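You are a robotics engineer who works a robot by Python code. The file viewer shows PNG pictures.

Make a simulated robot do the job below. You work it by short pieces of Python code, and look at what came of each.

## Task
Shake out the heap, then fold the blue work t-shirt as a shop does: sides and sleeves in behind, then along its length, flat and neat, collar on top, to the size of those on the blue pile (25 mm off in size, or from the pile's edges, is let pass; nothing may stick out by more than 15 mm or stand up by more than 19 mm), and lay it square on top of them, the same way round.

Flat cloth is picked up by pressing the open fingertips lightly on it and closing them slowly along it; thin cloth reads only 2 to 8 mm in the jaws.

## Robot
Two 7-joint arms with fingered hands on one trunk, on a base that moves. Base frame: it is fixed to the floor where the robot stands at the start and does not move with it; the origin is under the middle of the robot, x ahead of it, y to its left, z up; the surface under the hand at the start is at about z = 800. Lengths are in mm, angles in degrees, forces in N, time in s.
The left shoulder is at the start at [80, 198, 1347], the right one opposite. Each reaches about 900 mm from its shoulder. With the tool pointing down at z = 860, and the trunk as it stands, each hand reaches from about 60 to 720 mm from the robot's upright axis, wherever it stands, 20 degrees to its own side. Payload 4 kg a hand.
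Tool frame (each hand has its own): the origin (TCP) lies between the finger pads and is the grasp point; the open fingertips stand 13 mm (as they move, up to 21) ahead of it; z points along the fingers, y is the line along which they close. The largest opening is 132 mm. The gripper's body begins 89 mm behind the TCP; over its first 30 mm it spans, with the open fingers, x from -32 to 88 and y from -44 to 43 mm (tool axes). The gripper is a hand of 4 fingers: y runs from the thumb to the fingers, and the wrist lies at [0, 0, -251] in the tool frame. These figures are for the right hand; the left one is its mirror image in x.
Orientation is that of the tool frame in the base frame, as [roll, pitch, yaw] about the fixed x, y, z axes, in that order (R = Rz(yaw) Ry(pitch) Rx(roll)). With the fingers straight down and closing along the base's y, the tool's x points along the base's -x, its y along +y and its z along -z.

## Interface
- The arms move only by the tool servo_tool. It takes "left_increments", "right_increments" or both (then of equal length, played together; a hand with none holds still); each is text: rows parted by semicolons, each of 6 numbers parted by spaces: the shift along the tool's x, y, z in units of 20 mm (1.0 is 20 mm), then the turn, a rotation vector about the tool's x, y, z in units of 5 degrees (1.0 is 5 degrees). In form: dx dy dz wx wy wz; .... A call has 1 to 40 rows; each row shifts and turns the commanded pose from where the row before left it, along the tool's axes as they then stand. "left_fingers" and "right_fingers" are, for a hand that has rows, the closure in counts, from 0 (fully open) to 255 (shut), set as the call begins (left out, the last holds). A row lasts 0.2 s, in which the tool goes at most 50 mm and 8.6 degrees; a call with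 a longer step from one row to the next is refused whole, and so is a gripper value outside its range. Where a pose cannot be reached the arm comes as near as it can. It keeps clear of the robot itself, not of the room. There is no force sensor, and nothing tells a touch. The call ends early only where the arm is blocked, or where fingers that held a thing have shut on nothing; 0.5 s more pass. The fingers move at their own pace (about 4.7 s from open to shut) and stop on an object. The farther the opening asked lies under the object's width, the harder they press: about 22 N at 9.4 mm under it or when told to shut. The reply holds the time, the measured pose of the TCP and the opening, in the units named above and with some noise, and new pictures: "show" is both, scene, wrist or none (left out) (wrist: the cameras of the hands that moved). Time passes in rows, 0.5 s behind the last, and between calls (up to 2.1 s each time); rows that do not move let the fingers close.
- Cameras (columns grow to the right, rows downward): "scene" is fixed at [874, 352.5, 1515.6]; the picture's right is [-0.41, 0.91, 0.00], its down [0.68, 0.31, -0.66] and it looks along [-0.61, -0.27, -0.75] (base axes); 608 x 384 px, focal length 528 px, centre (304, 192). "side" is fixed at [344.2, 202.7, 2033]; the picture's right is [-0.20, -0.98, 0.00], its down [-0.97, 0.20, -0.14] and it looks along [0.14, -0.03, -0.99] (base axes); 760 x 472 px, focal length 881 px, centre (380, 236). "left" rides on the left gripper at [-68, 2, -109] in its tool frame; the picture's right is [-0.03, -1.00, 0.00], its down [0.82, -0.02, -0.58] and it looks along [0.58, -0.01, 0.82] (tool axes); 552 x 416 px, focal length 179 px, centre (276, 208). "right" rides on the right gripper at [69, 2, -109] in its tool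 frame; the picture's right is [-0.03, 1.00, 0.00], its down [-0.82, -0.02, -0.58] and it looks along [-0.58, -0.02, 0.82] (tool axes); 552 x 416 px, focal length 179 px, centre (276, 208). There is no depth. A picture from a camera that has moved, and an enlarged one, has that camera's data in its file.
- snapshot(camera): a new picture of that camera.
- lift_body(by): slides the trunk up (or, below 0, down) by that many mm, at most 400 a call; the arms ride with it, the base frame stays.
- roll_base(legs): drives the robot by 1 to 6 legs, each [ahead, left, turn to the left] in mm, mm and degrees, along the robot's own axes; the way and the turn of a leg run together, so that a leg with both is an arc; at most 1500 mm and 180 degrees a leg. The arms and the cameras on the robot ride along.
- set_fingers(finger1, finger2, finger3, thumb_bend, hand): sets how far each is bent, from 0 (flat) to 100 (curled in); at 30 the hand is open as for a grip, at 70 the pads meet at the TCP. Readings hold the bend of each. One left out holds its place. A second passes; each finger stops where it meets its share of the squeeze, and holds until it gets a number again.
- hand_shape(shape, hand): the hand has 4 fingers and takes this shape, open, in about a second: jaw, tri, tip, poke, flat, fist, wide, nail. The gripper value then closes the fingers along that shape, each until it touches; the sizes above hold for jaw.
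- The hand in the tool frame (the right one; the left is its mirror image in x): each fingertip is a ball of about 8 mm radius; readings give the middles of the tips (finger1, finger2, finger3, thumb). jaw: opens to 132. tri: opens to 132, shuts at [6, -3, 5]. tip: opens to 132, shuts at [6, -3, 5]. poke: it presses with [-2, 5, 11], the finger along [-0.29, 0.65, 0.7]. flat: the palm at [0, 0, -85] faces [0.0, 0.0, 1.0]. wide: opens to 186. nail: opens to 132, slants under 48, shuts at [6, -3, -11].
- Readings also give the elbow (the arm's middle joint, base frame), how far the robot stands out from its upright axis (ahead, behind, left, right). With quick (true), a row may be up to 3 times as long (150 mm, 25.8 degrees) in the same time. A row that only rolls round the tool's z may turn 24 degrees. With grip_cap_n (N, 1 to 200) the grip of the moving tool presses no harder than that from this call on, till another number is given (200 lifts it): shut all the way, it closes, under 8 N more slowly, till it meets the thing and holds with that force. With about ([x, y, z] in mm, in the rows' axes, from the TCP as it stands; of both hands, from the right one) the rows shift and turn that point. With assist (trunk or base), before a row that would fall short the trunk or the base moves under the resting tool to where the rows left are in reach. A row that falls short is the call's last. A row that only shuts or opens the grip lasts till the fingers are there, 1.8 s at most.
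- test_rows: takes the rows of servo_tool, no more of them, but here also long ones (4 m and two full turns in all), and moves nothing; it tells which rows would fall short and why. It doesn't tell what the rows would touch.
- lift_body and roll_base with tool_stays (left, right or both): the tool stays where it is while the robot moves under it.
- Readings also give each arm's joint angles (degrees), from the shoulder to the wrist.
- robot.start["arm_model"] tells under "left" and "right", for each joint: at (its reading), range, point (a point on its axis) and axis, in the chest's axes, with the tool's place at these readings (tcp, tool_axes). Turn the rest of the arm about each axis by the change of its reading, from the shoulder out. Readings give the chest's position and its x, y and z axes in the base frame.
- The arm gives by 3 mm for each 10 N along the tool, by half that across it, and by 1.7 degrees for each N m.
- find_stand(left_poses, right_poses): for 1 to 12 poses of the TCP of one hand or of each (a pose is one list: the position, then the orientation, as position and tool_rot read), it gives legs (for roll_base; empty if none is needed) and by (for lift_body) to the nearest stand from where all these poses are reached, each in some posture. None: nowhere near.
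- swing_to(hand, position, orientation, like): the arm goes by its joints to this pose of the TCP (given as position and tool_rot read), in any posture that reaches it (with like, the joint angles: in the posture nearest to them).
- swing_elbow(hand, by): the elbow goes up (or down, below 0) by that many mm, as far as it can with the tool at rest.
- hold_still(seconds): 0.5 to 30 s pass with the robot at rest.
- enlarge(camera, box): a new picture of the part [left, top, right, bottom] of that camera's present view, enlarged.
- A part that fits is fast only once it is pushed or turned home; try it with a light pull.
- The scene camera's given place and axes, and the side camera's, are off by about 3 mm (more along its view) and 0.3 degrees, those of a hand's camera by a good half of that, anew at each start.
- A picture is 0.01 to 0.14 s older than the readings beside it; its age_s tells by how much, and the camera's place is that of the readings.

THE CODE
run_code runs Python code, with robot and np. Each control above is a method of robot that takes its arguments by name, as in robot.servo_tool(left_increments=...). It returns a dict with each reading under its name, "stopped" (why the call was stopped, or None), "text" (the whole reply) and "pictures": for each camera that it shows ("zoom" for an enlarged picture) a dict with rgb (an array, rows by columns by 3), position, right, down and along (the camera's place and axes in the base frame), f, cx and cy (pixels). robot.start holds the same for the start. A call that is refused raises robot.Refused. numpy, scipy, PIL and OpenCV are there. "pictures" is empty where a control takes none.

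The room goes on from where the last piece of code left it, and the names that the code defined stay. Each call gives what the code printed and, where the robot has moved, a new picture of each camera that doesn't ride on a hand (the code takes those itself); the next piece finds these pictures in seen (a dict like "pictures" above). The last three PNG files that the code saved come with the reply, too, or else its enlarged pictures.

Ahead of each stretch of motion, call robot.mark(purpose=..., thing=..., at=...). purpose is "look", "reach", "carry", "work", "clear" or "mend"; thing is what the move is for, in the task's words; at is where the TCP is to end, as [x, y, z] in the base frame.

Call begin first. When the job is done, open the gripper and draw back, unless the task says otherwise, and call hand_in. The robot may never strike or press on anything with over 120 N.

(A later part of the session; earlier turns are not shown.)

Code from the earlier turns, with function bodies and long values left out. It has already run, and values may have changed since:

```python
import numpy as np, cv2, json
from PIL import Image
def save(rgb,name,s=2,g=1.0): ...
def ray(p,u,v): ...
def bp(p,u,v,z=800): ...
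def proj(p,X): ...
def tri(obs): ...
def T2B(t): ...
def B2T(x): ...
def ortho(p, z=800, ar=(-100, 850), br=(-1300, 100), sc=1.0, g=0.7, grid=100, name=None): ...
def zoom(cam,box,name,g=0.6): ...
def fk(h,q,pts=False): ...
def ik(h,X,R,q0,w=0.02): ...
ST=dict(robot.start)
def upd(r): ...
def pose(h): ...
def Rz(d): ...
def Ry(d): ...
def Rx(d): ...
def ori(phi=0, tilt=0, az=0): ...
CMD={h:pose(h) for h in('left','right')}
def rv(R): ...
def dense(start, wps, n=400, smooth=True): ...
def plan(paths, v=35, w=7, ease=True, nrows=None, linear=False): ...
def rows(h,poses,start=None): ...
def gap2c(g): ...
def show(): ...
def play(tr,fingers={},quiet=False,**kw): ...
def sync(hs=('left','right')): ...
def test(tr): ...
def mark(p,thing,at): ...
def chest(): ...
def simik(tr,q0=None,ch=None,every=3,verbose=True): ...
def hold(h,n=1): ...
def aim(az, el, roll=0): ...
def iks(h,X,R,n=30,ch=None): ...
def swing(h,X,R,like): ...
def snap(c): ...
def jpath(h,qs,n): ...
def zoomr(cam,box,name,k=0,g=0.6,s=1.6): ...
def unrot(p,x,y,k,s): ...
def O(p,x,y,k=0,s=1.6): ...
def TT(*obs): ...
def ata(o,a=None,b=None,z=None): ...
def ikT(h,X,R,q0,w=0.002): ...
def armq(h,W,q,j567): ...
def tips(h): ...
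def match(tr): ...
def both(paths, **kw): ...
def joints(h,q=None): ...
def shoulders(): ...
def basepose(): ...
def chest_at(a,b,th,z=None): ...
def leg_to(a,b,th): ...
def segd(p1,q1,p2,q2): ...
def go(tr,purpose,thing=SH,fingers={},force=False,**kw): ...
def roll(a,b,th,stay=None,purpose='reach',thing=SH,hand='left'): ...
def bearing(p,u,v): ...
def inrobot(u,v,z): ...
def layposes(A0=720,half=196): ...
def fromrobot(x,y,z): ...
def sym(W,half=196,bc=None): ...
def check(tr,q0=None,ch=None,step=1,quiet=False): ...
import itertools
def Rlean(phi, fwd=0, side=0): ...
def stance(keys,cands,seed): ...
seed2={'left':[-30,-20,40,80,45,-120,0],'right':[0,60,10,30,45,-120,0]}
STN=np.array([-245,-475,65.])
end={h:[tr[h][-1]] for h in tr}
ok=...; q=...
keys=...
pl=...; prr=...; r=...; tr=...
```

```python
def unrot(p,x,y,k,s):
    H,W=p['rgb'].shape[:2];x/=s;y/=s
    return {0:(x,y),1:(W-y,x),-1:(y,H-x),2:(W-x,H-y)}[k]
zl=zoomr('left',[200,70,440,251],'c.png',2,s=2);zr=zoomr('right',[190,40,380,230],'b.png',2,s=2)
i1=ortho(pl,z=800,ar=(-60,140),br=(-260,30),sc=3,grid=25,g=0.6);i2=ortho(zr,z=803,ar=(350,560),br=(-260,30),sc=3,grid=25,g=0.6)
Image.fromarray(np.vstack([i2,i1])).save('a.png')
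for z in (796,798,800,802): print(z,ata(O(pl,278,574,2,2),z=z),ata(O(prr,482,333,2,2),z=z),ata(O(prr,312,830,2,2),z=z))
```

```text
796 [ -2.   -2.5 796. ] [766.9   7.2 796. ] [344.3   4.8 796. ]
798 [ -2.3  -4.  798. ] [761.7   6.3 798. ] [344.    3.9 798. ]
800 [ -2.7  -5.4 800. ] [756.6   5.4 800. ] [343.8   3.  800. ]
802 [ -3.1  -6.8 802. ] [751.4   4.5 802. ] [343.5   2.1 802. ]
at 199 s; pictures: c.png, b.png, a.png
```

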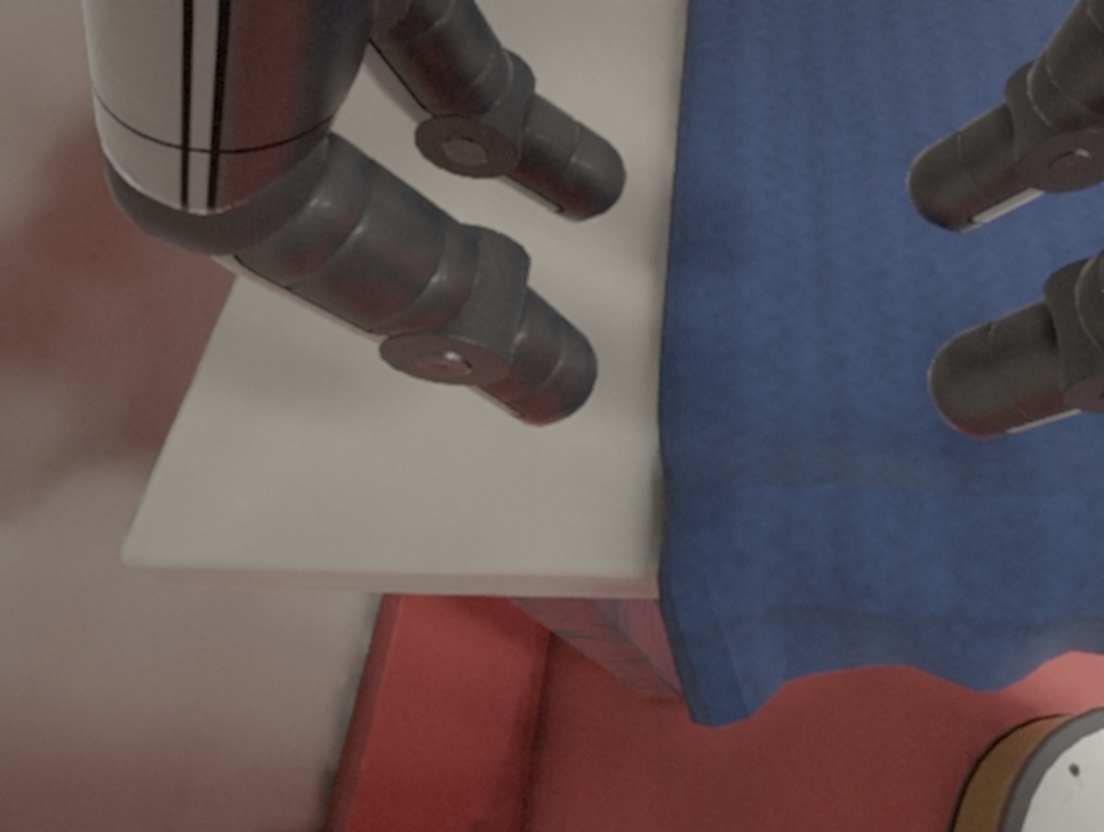

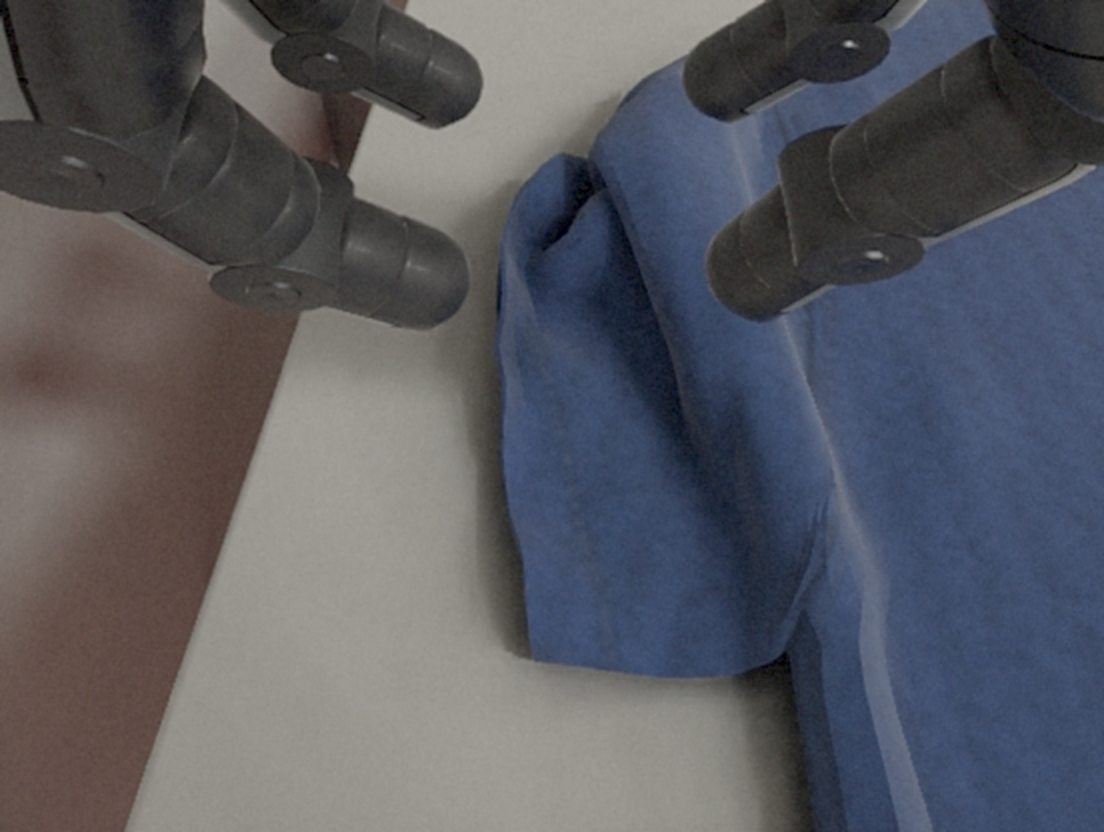

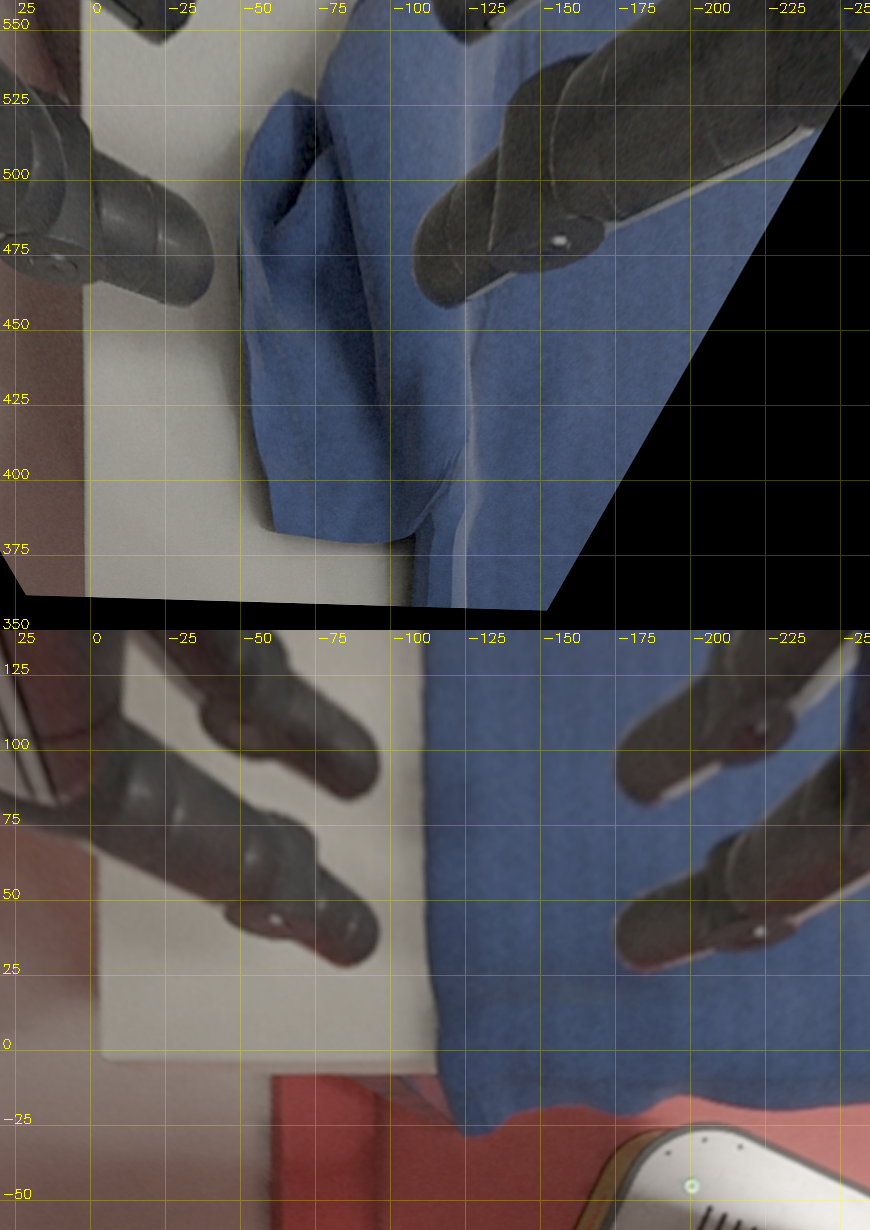

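```python
RLg=Rlean(180,0,0);RRg=Rlean(0,20,0)
GL=np.array([30,-133,812.]);GR=np.array([440,-63,818.])
tr=both({'left':[(GL+[0,0,18],RLg),(GL,RLg)],'right':[(GR+[0,3,25],RRg),(GR,RRg)]},v=12,w=5)
r=go(tr,'reach',fingers={'right':gap2c(30)})
if r:
    print(tips('left'),tips('right'));print(ST['left_fingertips'],ST['right_fingertips'])
    zl=zoomr('left',[156,80,396,261],'a.png',2,s=2);zr=zoomr('right',[156,80,396,261],'b.png',2,s=2)
```

```text
left end q [ -41.    6.   33.   56.   40. -118.  -74.] {'err': 0, 'j2': 4, 'marg': 34, 'wb': -133, 'zmin': 1063, 'body': 245}
right end q [ 17.  52.   3.  18.   3. -72. -16.] {'err': 0, 'j2': 31, 'marg': 71, 'wb': -60, 'zmin': 1054, 'body': 321}
arms apart 192 OK
t 201.4 rows 9
left [  29.5 -133.2  815.8] err [-0.5 -0.2  3.8] 0.4 deg gap 50.8 q [-41.2, 5.9, 34.1, 56.1, 40.1, -118.3, -73.9]
right [439.4 -60.7 821.6] err [-0.6  2.3  3.6] 0.5 deg gap 29.9 q [17.1, 50.8, 5.6, 18.1, 3.1, -72.4, -15.6]
[[  11.6 -166.3  811.6]
 [  47.1 -165.4  811.3]
 [  47.7  -99.8  810.7]
 [  11.2  -99.8  810.3]] [[424.1 -38.3 811.4]
 [458.6 -37.3 823.2]
 [458.8 -83.4 823.5]
 [424.2 -83.7 810.1]]
[[-17.7, 33.2, 4.3], [17.8, 32.1, 4.6], [18.0, -33.5, 5.0], [-18.5, -33.3, 5.4]] [[18.0, 22.3, 4.2], [-18.4, 23.5, 5.2], [-18.9, -22.6, 5.0], [18.2, -23.1, 5.5]]
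at 202 s; pictures: scene, side, a.png, b.png
```

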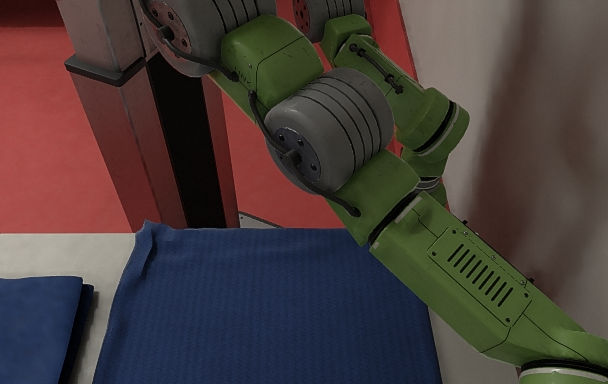

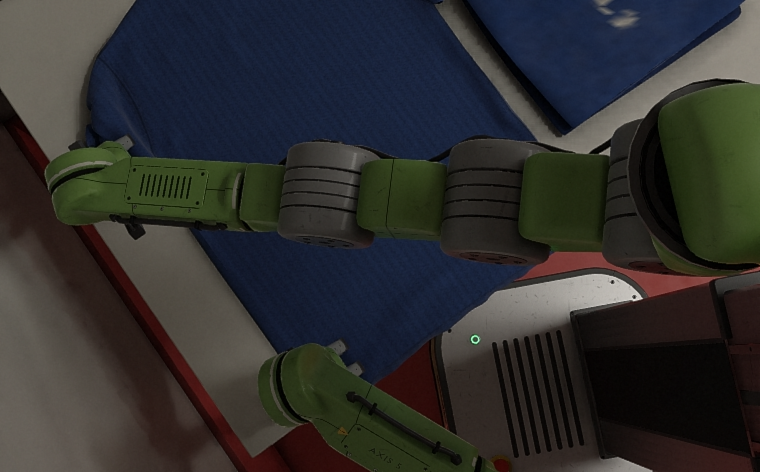

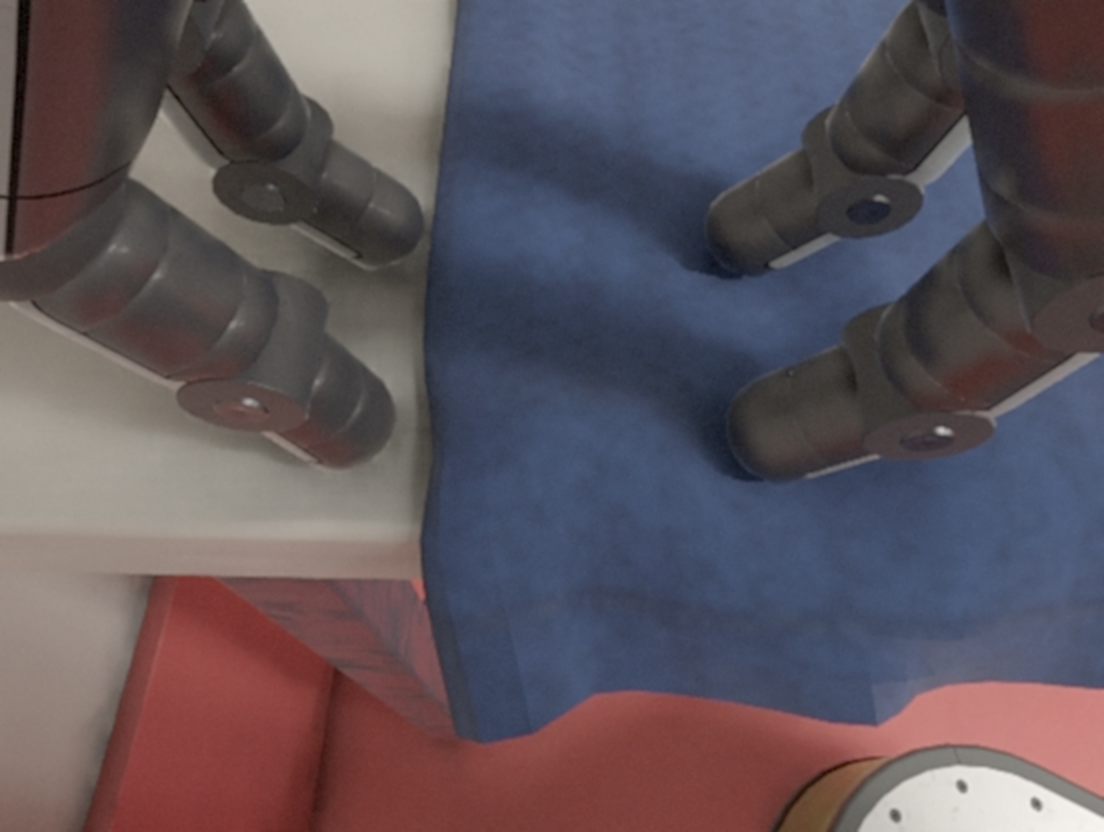

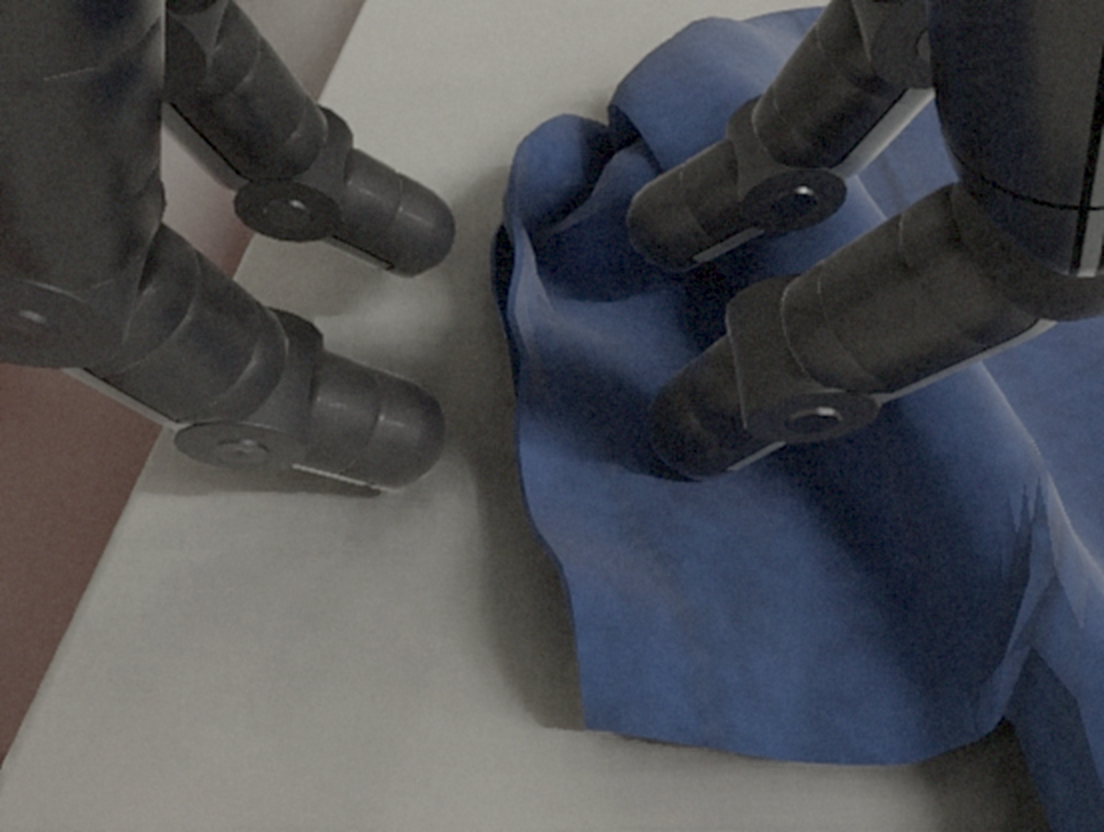

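```python
def line(h,X,n,R=None): return plan({h:[(X,R if R is not None else CMD[h][1])]},nrows=n,ease=False)[h]
tr={'left':line('left',GL+[0,-20,2],9),'right':line('right',GR+[0,-3,2],9)}
tr['left']+=[(tr['left'][-1][0]+[0,0,0.3*k],RLg) for k in (1,2)];tr=match(tr)
r=go(tr,'work','fold the left side in',fingers={'left':255,'right':255})
print(ST['left_fingertips'],ST['right_fingertips'])
zl=zoomr('left',[156,80,396,261],'a.png',2,s=2);zr=zoomr('right',[156,80,396,261],'b.png',2,s=2)
```

```text
left end q [ -43.    4.   35.   57.   40. -118.  -71.] {'err': 0, 'j2': 4, 'marg': 46, 'wb': -135, 'zmin': 1064, 'body': 244}
right end q [ 17.  51.   4.  18.   3. -72. -16.] {'err': 0, 'j2': 51, 'marg': 90, 'wb': -63, 'zmin': 1054, 'body': 362}
arms apart 205 OK
t 204.2 rows 11
left [  30.3 -152.4  817.3] err [0.3 0.6 2.7] 0.4 deg gap 0.0 q [-43.5, 3.7, 35.7, 57.5, 40.6, -119.3, -71.2]
right [440.1 -63.8 821.9] err [0.1 2.2 1.9] 0.3 deg gap 0.0 q [17.4, 48.3, 8.4, 19.1, 3.9, -73.7, -15.8]
[[-18.1, 12.9, 5.9], [18.5, 10.2, 7.6], [18.0, -8.5, 7.2], [-18.5, -5.6, 6.5]] [[18.4, 7.1, 6.3], [-17.6, 4.6, 6.2], [-17.7, -4.6, 6.6], [16.5, -4.7, 4.2]]
at 205 s; pictures: scene, side, a.png, b.png
```

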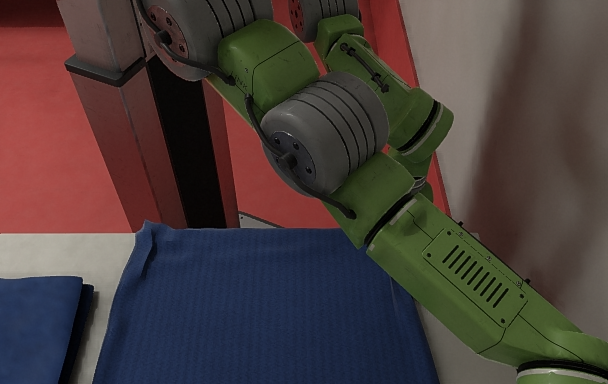

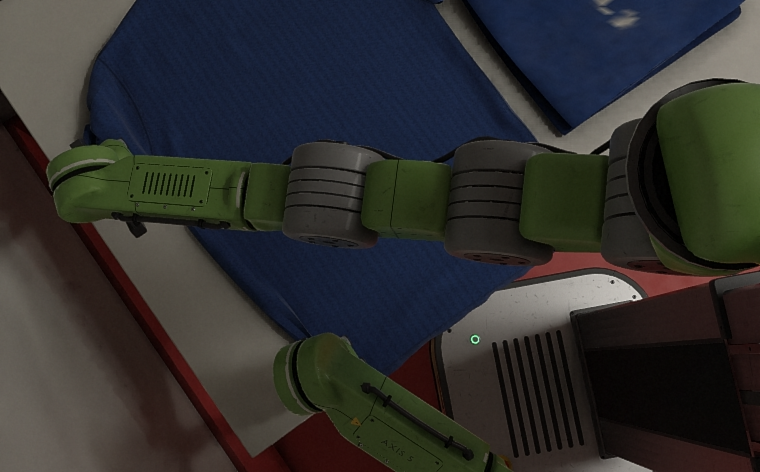

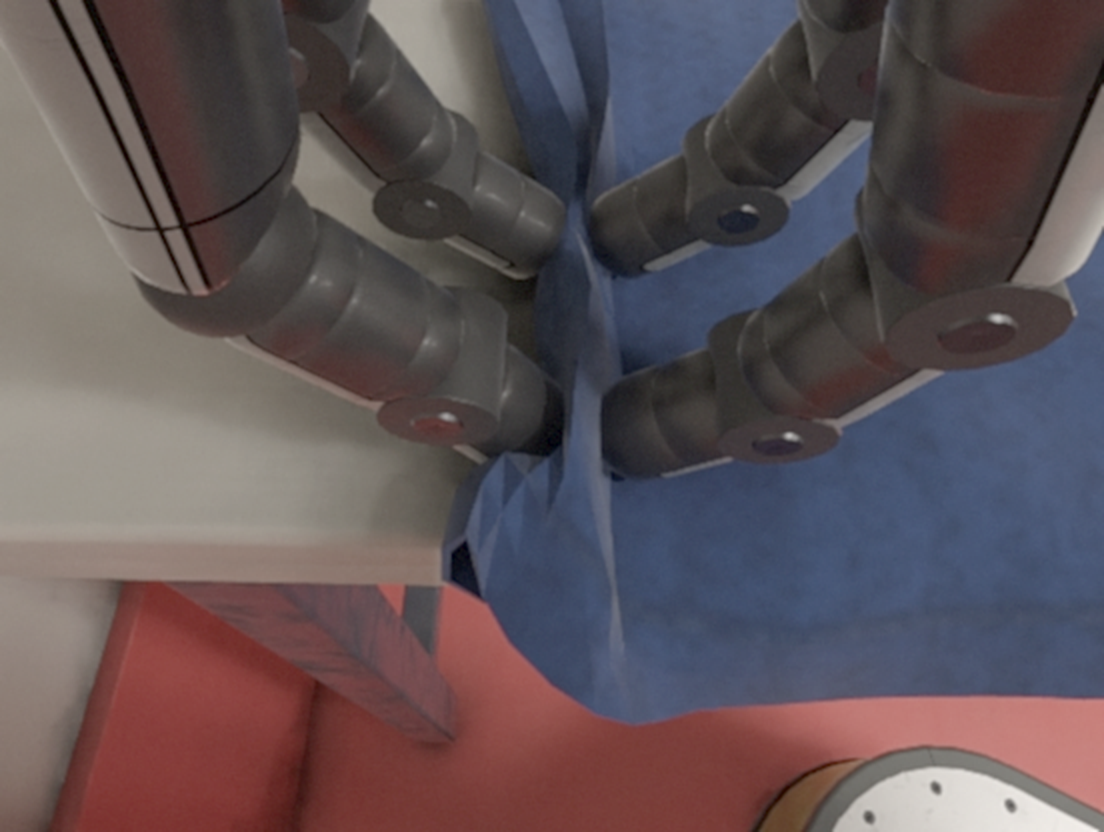

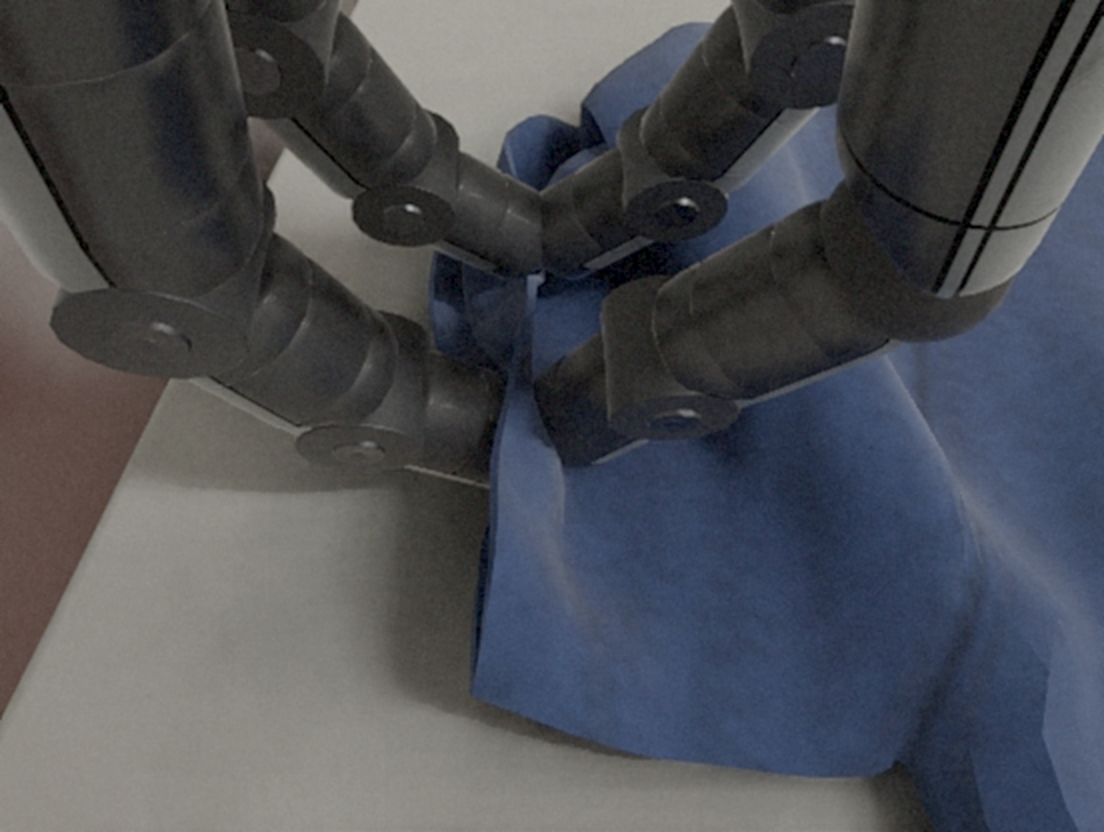

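```python
show()
print(basepose(),CMD)
ps=snap('side');ortho(ps,z=803,ar=(-150,750),br=(-1000,100),sc=1.0,name='o.png')
pl=snap('left');save(pl['rgb'],'l.png',1.6,0.7)
pr=snap('right');save(pr['rgb'],'r.png',1.6,0.7)
```

```text
left [  30.3 -152.4  817.3] err [0.3 0.6 2.7] 0.4 deg gap 0.0 q [-43.5, 3.7, 35.7, 57.5, 40.6, -119.3, -71.2]
right [440.1 -63.8 821.9] err [0.1 2.2 1.9] 0.3 deg gap 0.0 q [17.4, 48.3, 8.4, 19.1, 3.9, -73.7, -15.8]
[-250.9 -471.5   64.7] {'left': (array([  30. , -153. ,  814.6]), array([[ 1., -0.,  0.],
       [-0., -1.,  0.],
       [ 0.,  0., -1.]])), 'right': (array([440., -66., 820.]), array([[-0.9,  0. ,  0.3],
       [ 0. ,  1. ,  0. ],
       [-0.3,  0. , -0.9]]))}
at 205 s; pictures: o.png, l.png, r.png
```

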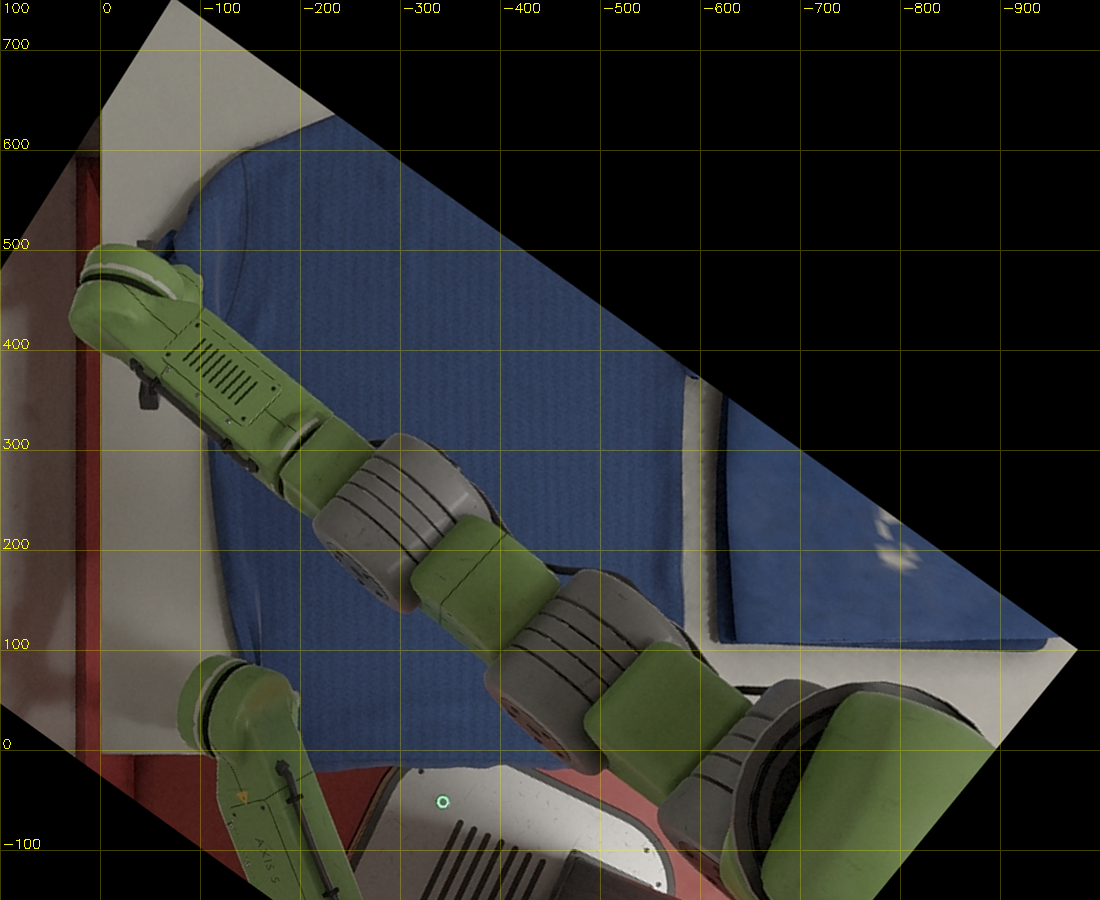

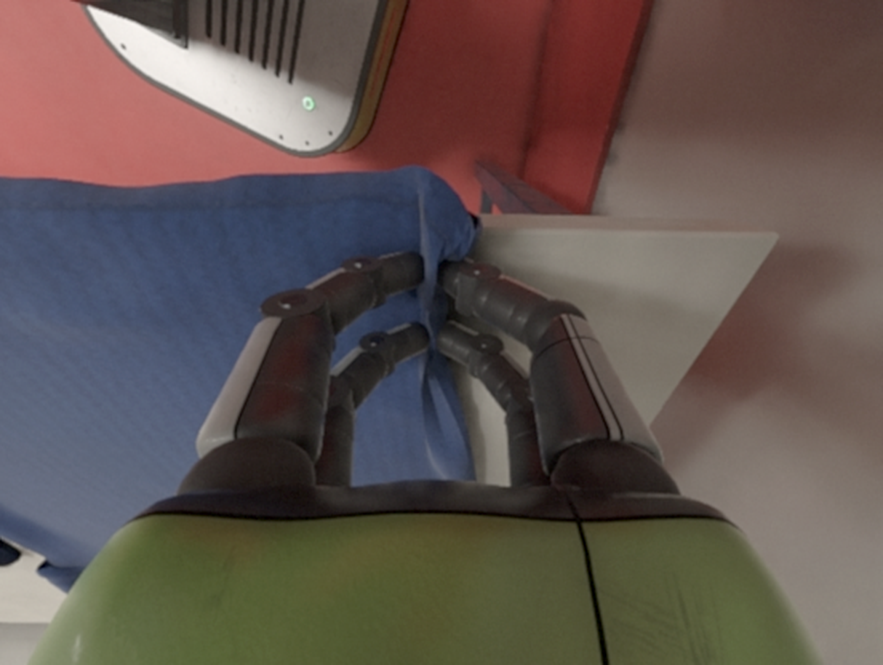

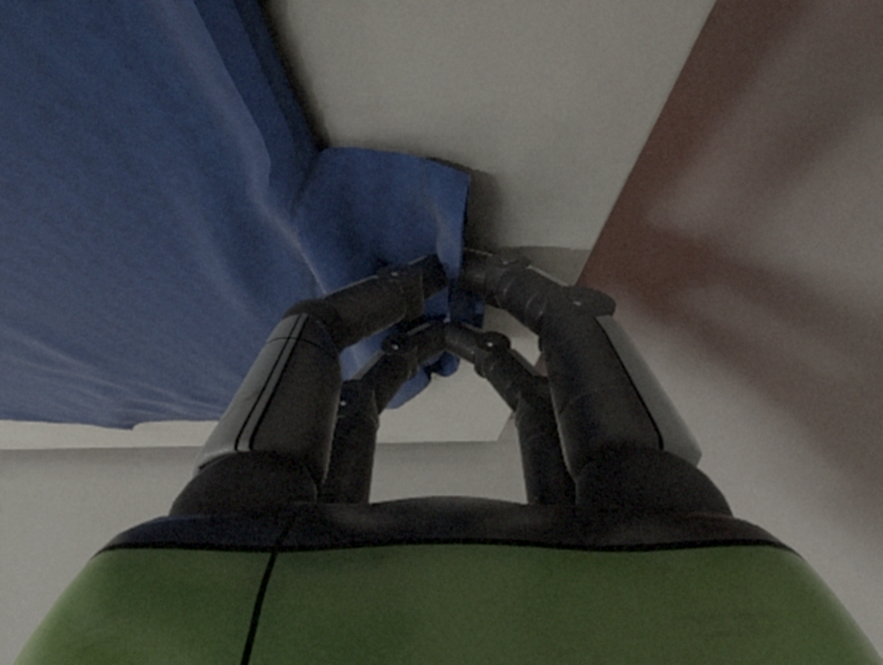

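```python
tr=plan({'left':[((30,-160,838),Rlean(180,2,2)),((29,-178,856),Rlean(180,5,5)),((28,-203,866),Rlean(180,8,8))],
 'right':[((440,-85,880),Rlean(0,20,3)),((438,-140,935),Rlean(0,20,8)),((436,-205,960),Rlean(0,20,15))]},v=24,w=5)
r=go(tr,'work')
def look(ar=(-150,750),br=(-800,50),z=803):
    ps=snap('side');ortho(ps,z=z,ar=ar,br=br,sc=1.0,name='o.png')
    pl=snap('left');save(pl['rgb'],'l.png',1.6,0.7)
    pr=snap('right');save(pr['rgb'],'r.png',1.6,0.6)
    return ps,pl,pr
ps,pl,pr=look()
```

```text
left end q [ -53.  -11.   44.   74.   35. -120.  -63.] {'err': 0, 'j2': -11, 'marg': 42, 'wb': -153, 'zmin': 1069, 'body': 237}
right end q [  35.   -3.   57.   58.   36. -106.  -23.] {'err': 0, 'j2': -3, 'marg': 58, 'wb': -67, 'zmin': 1063, 'body': 238}
arms apart 193 OK
t 207.3 rows 11
left [  26.7 -202.9  866.4] err [-1.3  0.1  0.4] 0.1 deg gap 0.0 q [-53.0, -11.5, 44.9, 73.9, 35.2, -120.7, -62.3]
right [ 434.6 -203.9  960.1] err [-1.4  1.1  0.1] 0.2 deg gap 0.0 q [34.9, -4.7, 59.8, 57.0, 35.6, -105.3, -23.8]
at 209 s; pictures: scene, side, o.png, l.png, r.png
```

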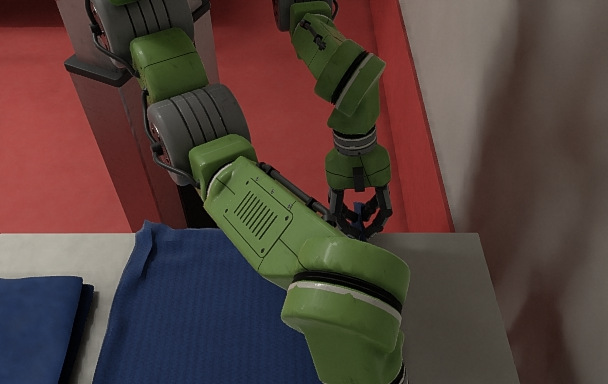

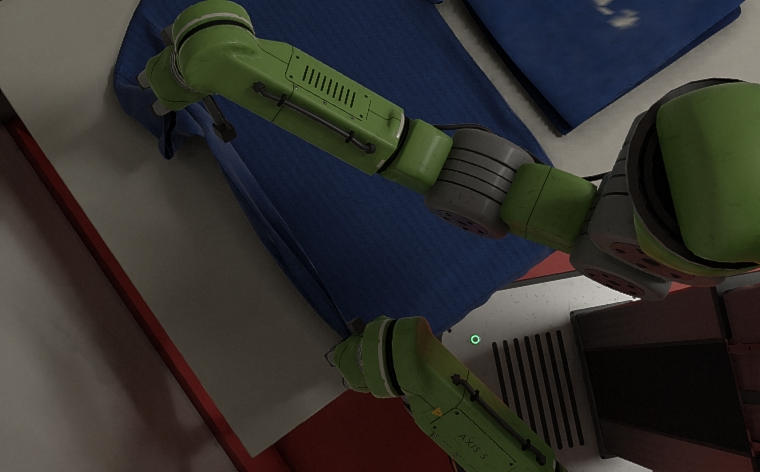

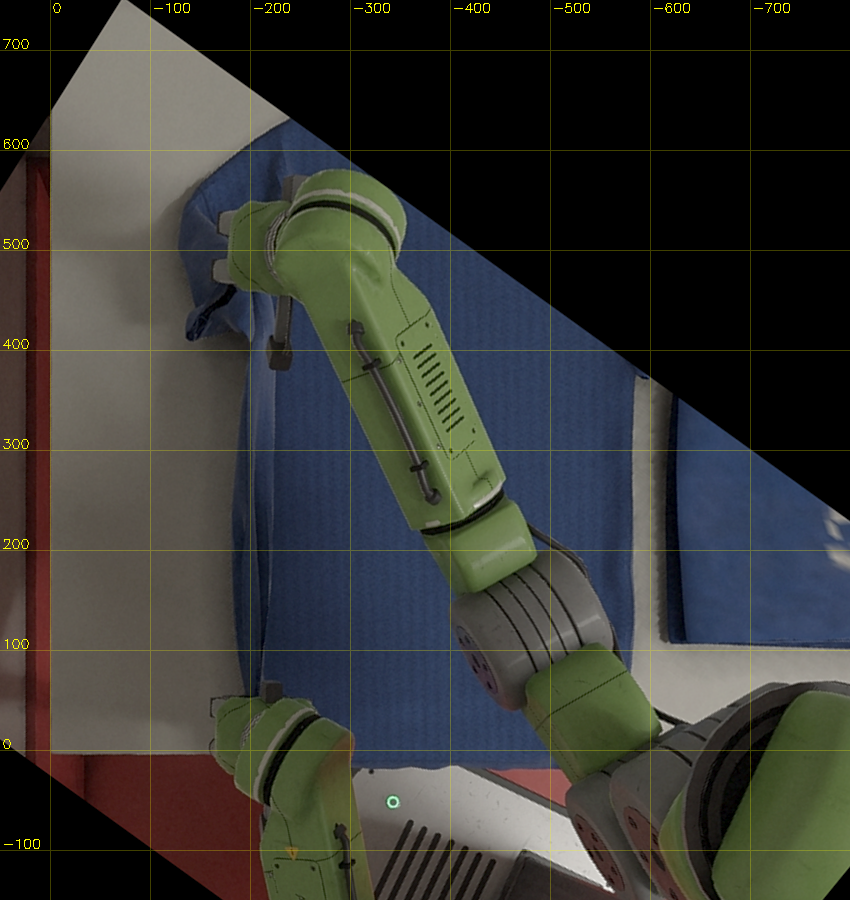

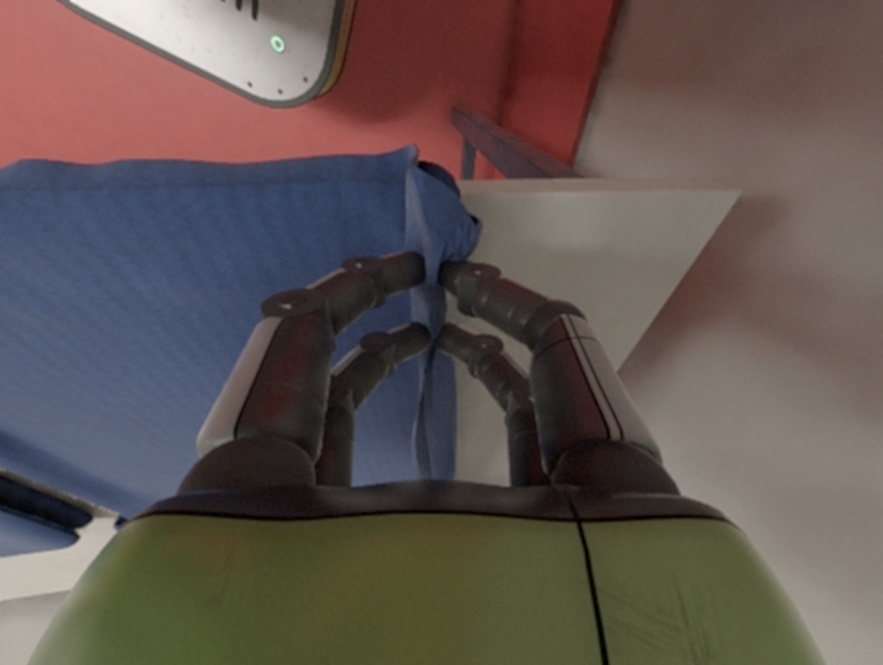

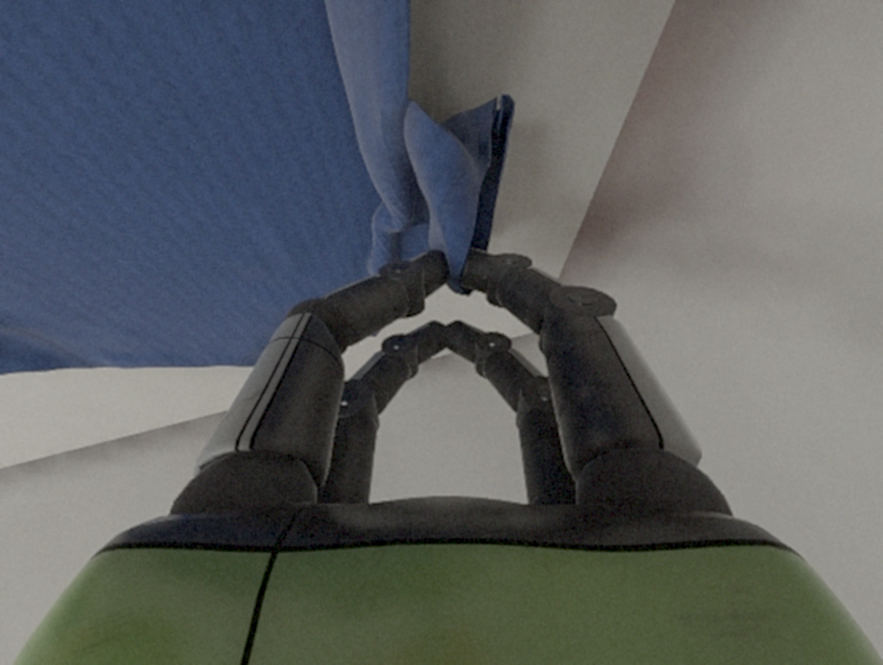

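```python
tr=plan({'left':[((28,-226,862),Rlean(180,10,12)),((28,-244,849),Rlean(180,12,16)),((28,-254,835),Rlean(180,14,20))],
 'right':[((434,-275,945),Rlean(0,17,21)),((432,-328,905),Rlean(0,14,26)),((430,-358,862),Rlean(0,12,30))]},v=22,w=5)
r=go(tr,'work')
ps,pl,pr=look()
```

```text
left end q [ -68.  -16.   38.   79.   14. -106.  -58.] {'err': 0, 'j2': -16, 'marg': 39, 'wb': -205, 'zmin': 1064, 'body': 223}
right end q [  64.  -11.   51.   57.   60. -101.  -54.] {'err': 0, 'j2': -13, 'marg': 43, 'wb': -211, 'zmin': 1072, 'body': 209}
arms apart 166 OK
t 211.6 rows 11
left [  26.6 -253.9  834.9] err [-1.4  0.1 -0.1] 0.3 deg gap 0.0 q [-67.8, -15.9, 38.6, 78.8, 13.8, -106.3, -57.4]
right [ 429.  -356.8  861.9] err [-1.   1.2 -0.1] 0.2 deg gap 0.0 q [63.9, -11.5, 52.0, 56.6, 60.3, -100.6, -54.6]
at 213 s; pictures: scene, side, o.png, l.png, r.png
```

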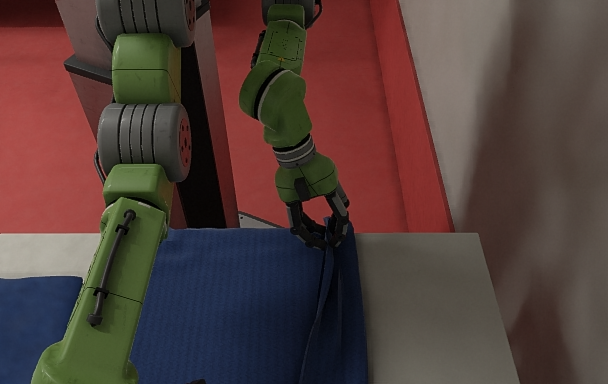

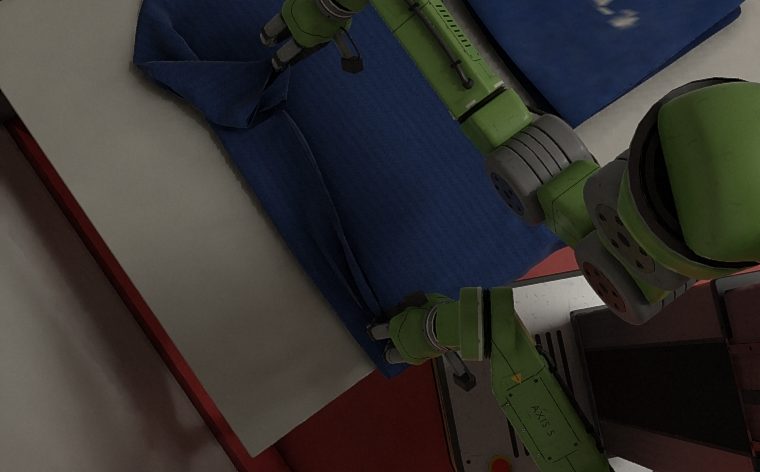

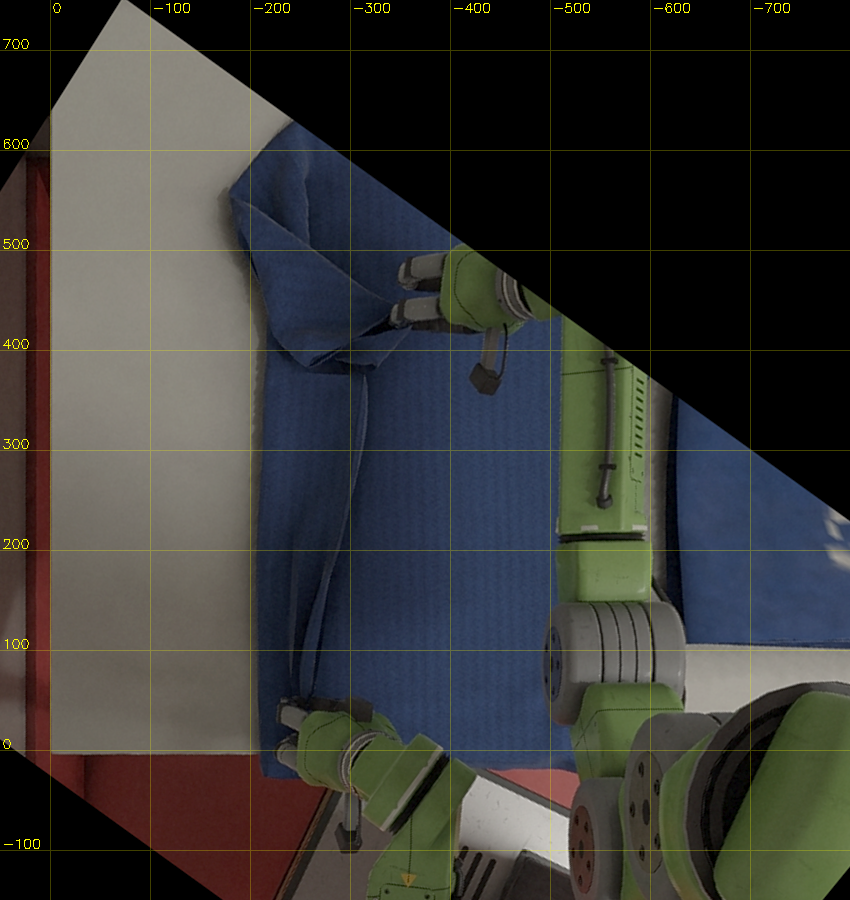

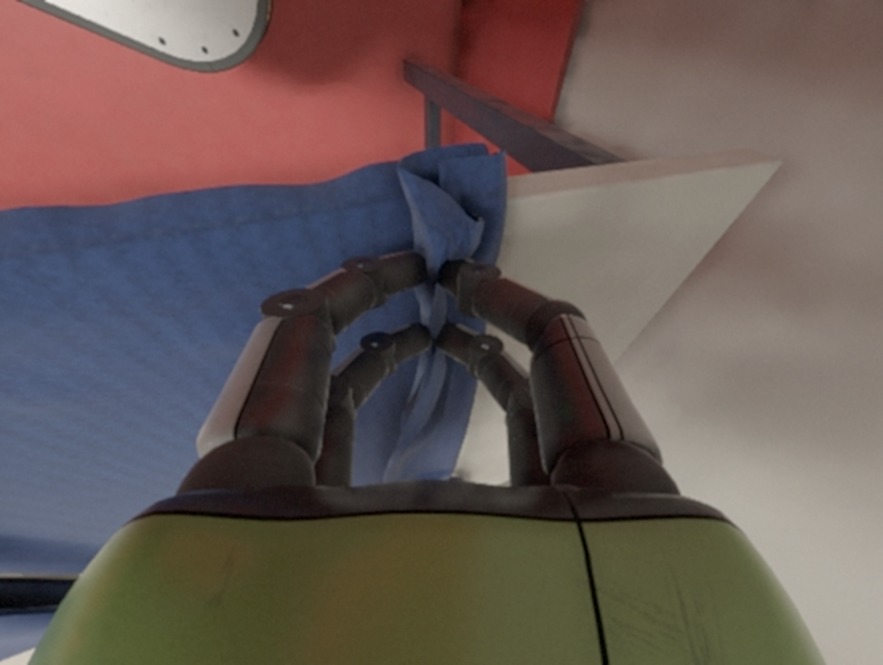

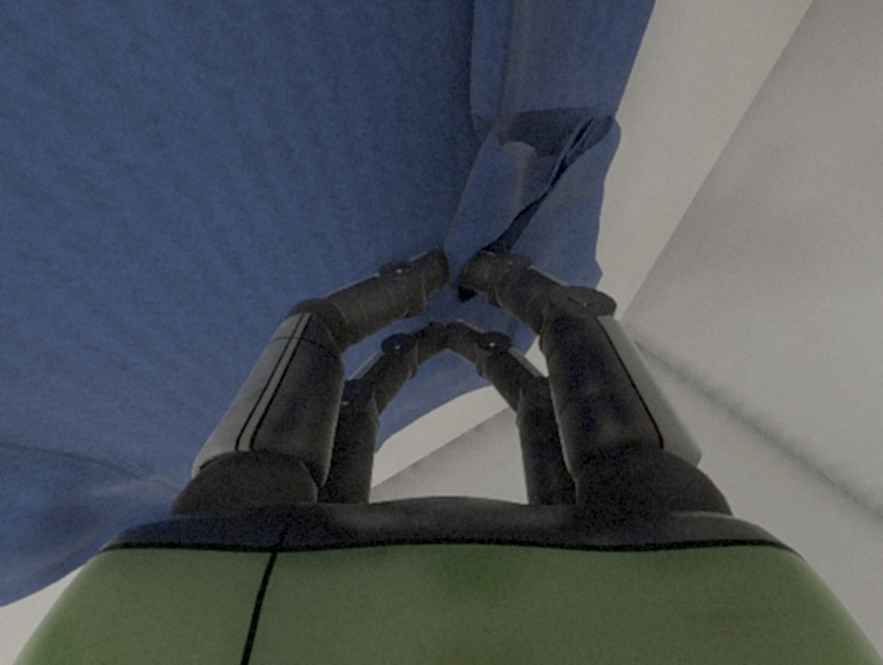

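```python
pz=robot.enlarge(camera='side',box=[110,0,340,170])['pictures']['zoom']
ortho(pz,z=810,ar=(330,680),br=(-430,-130),sc=3.0,g=0.5,grid=50,name='o.png')
zoomr('right',[200,30,420,240],'r.png',k=2,g=0.5,s=1.6)
zoomr('scene',[270,190,400,384],'s.png',k=0,g=0.5,s=1.6)
print(B2T(ps['position']))
```

```text
[  -0.7 -216.4 2033. ]
at 214 s; pictures: o.png, r.png, s.png
```

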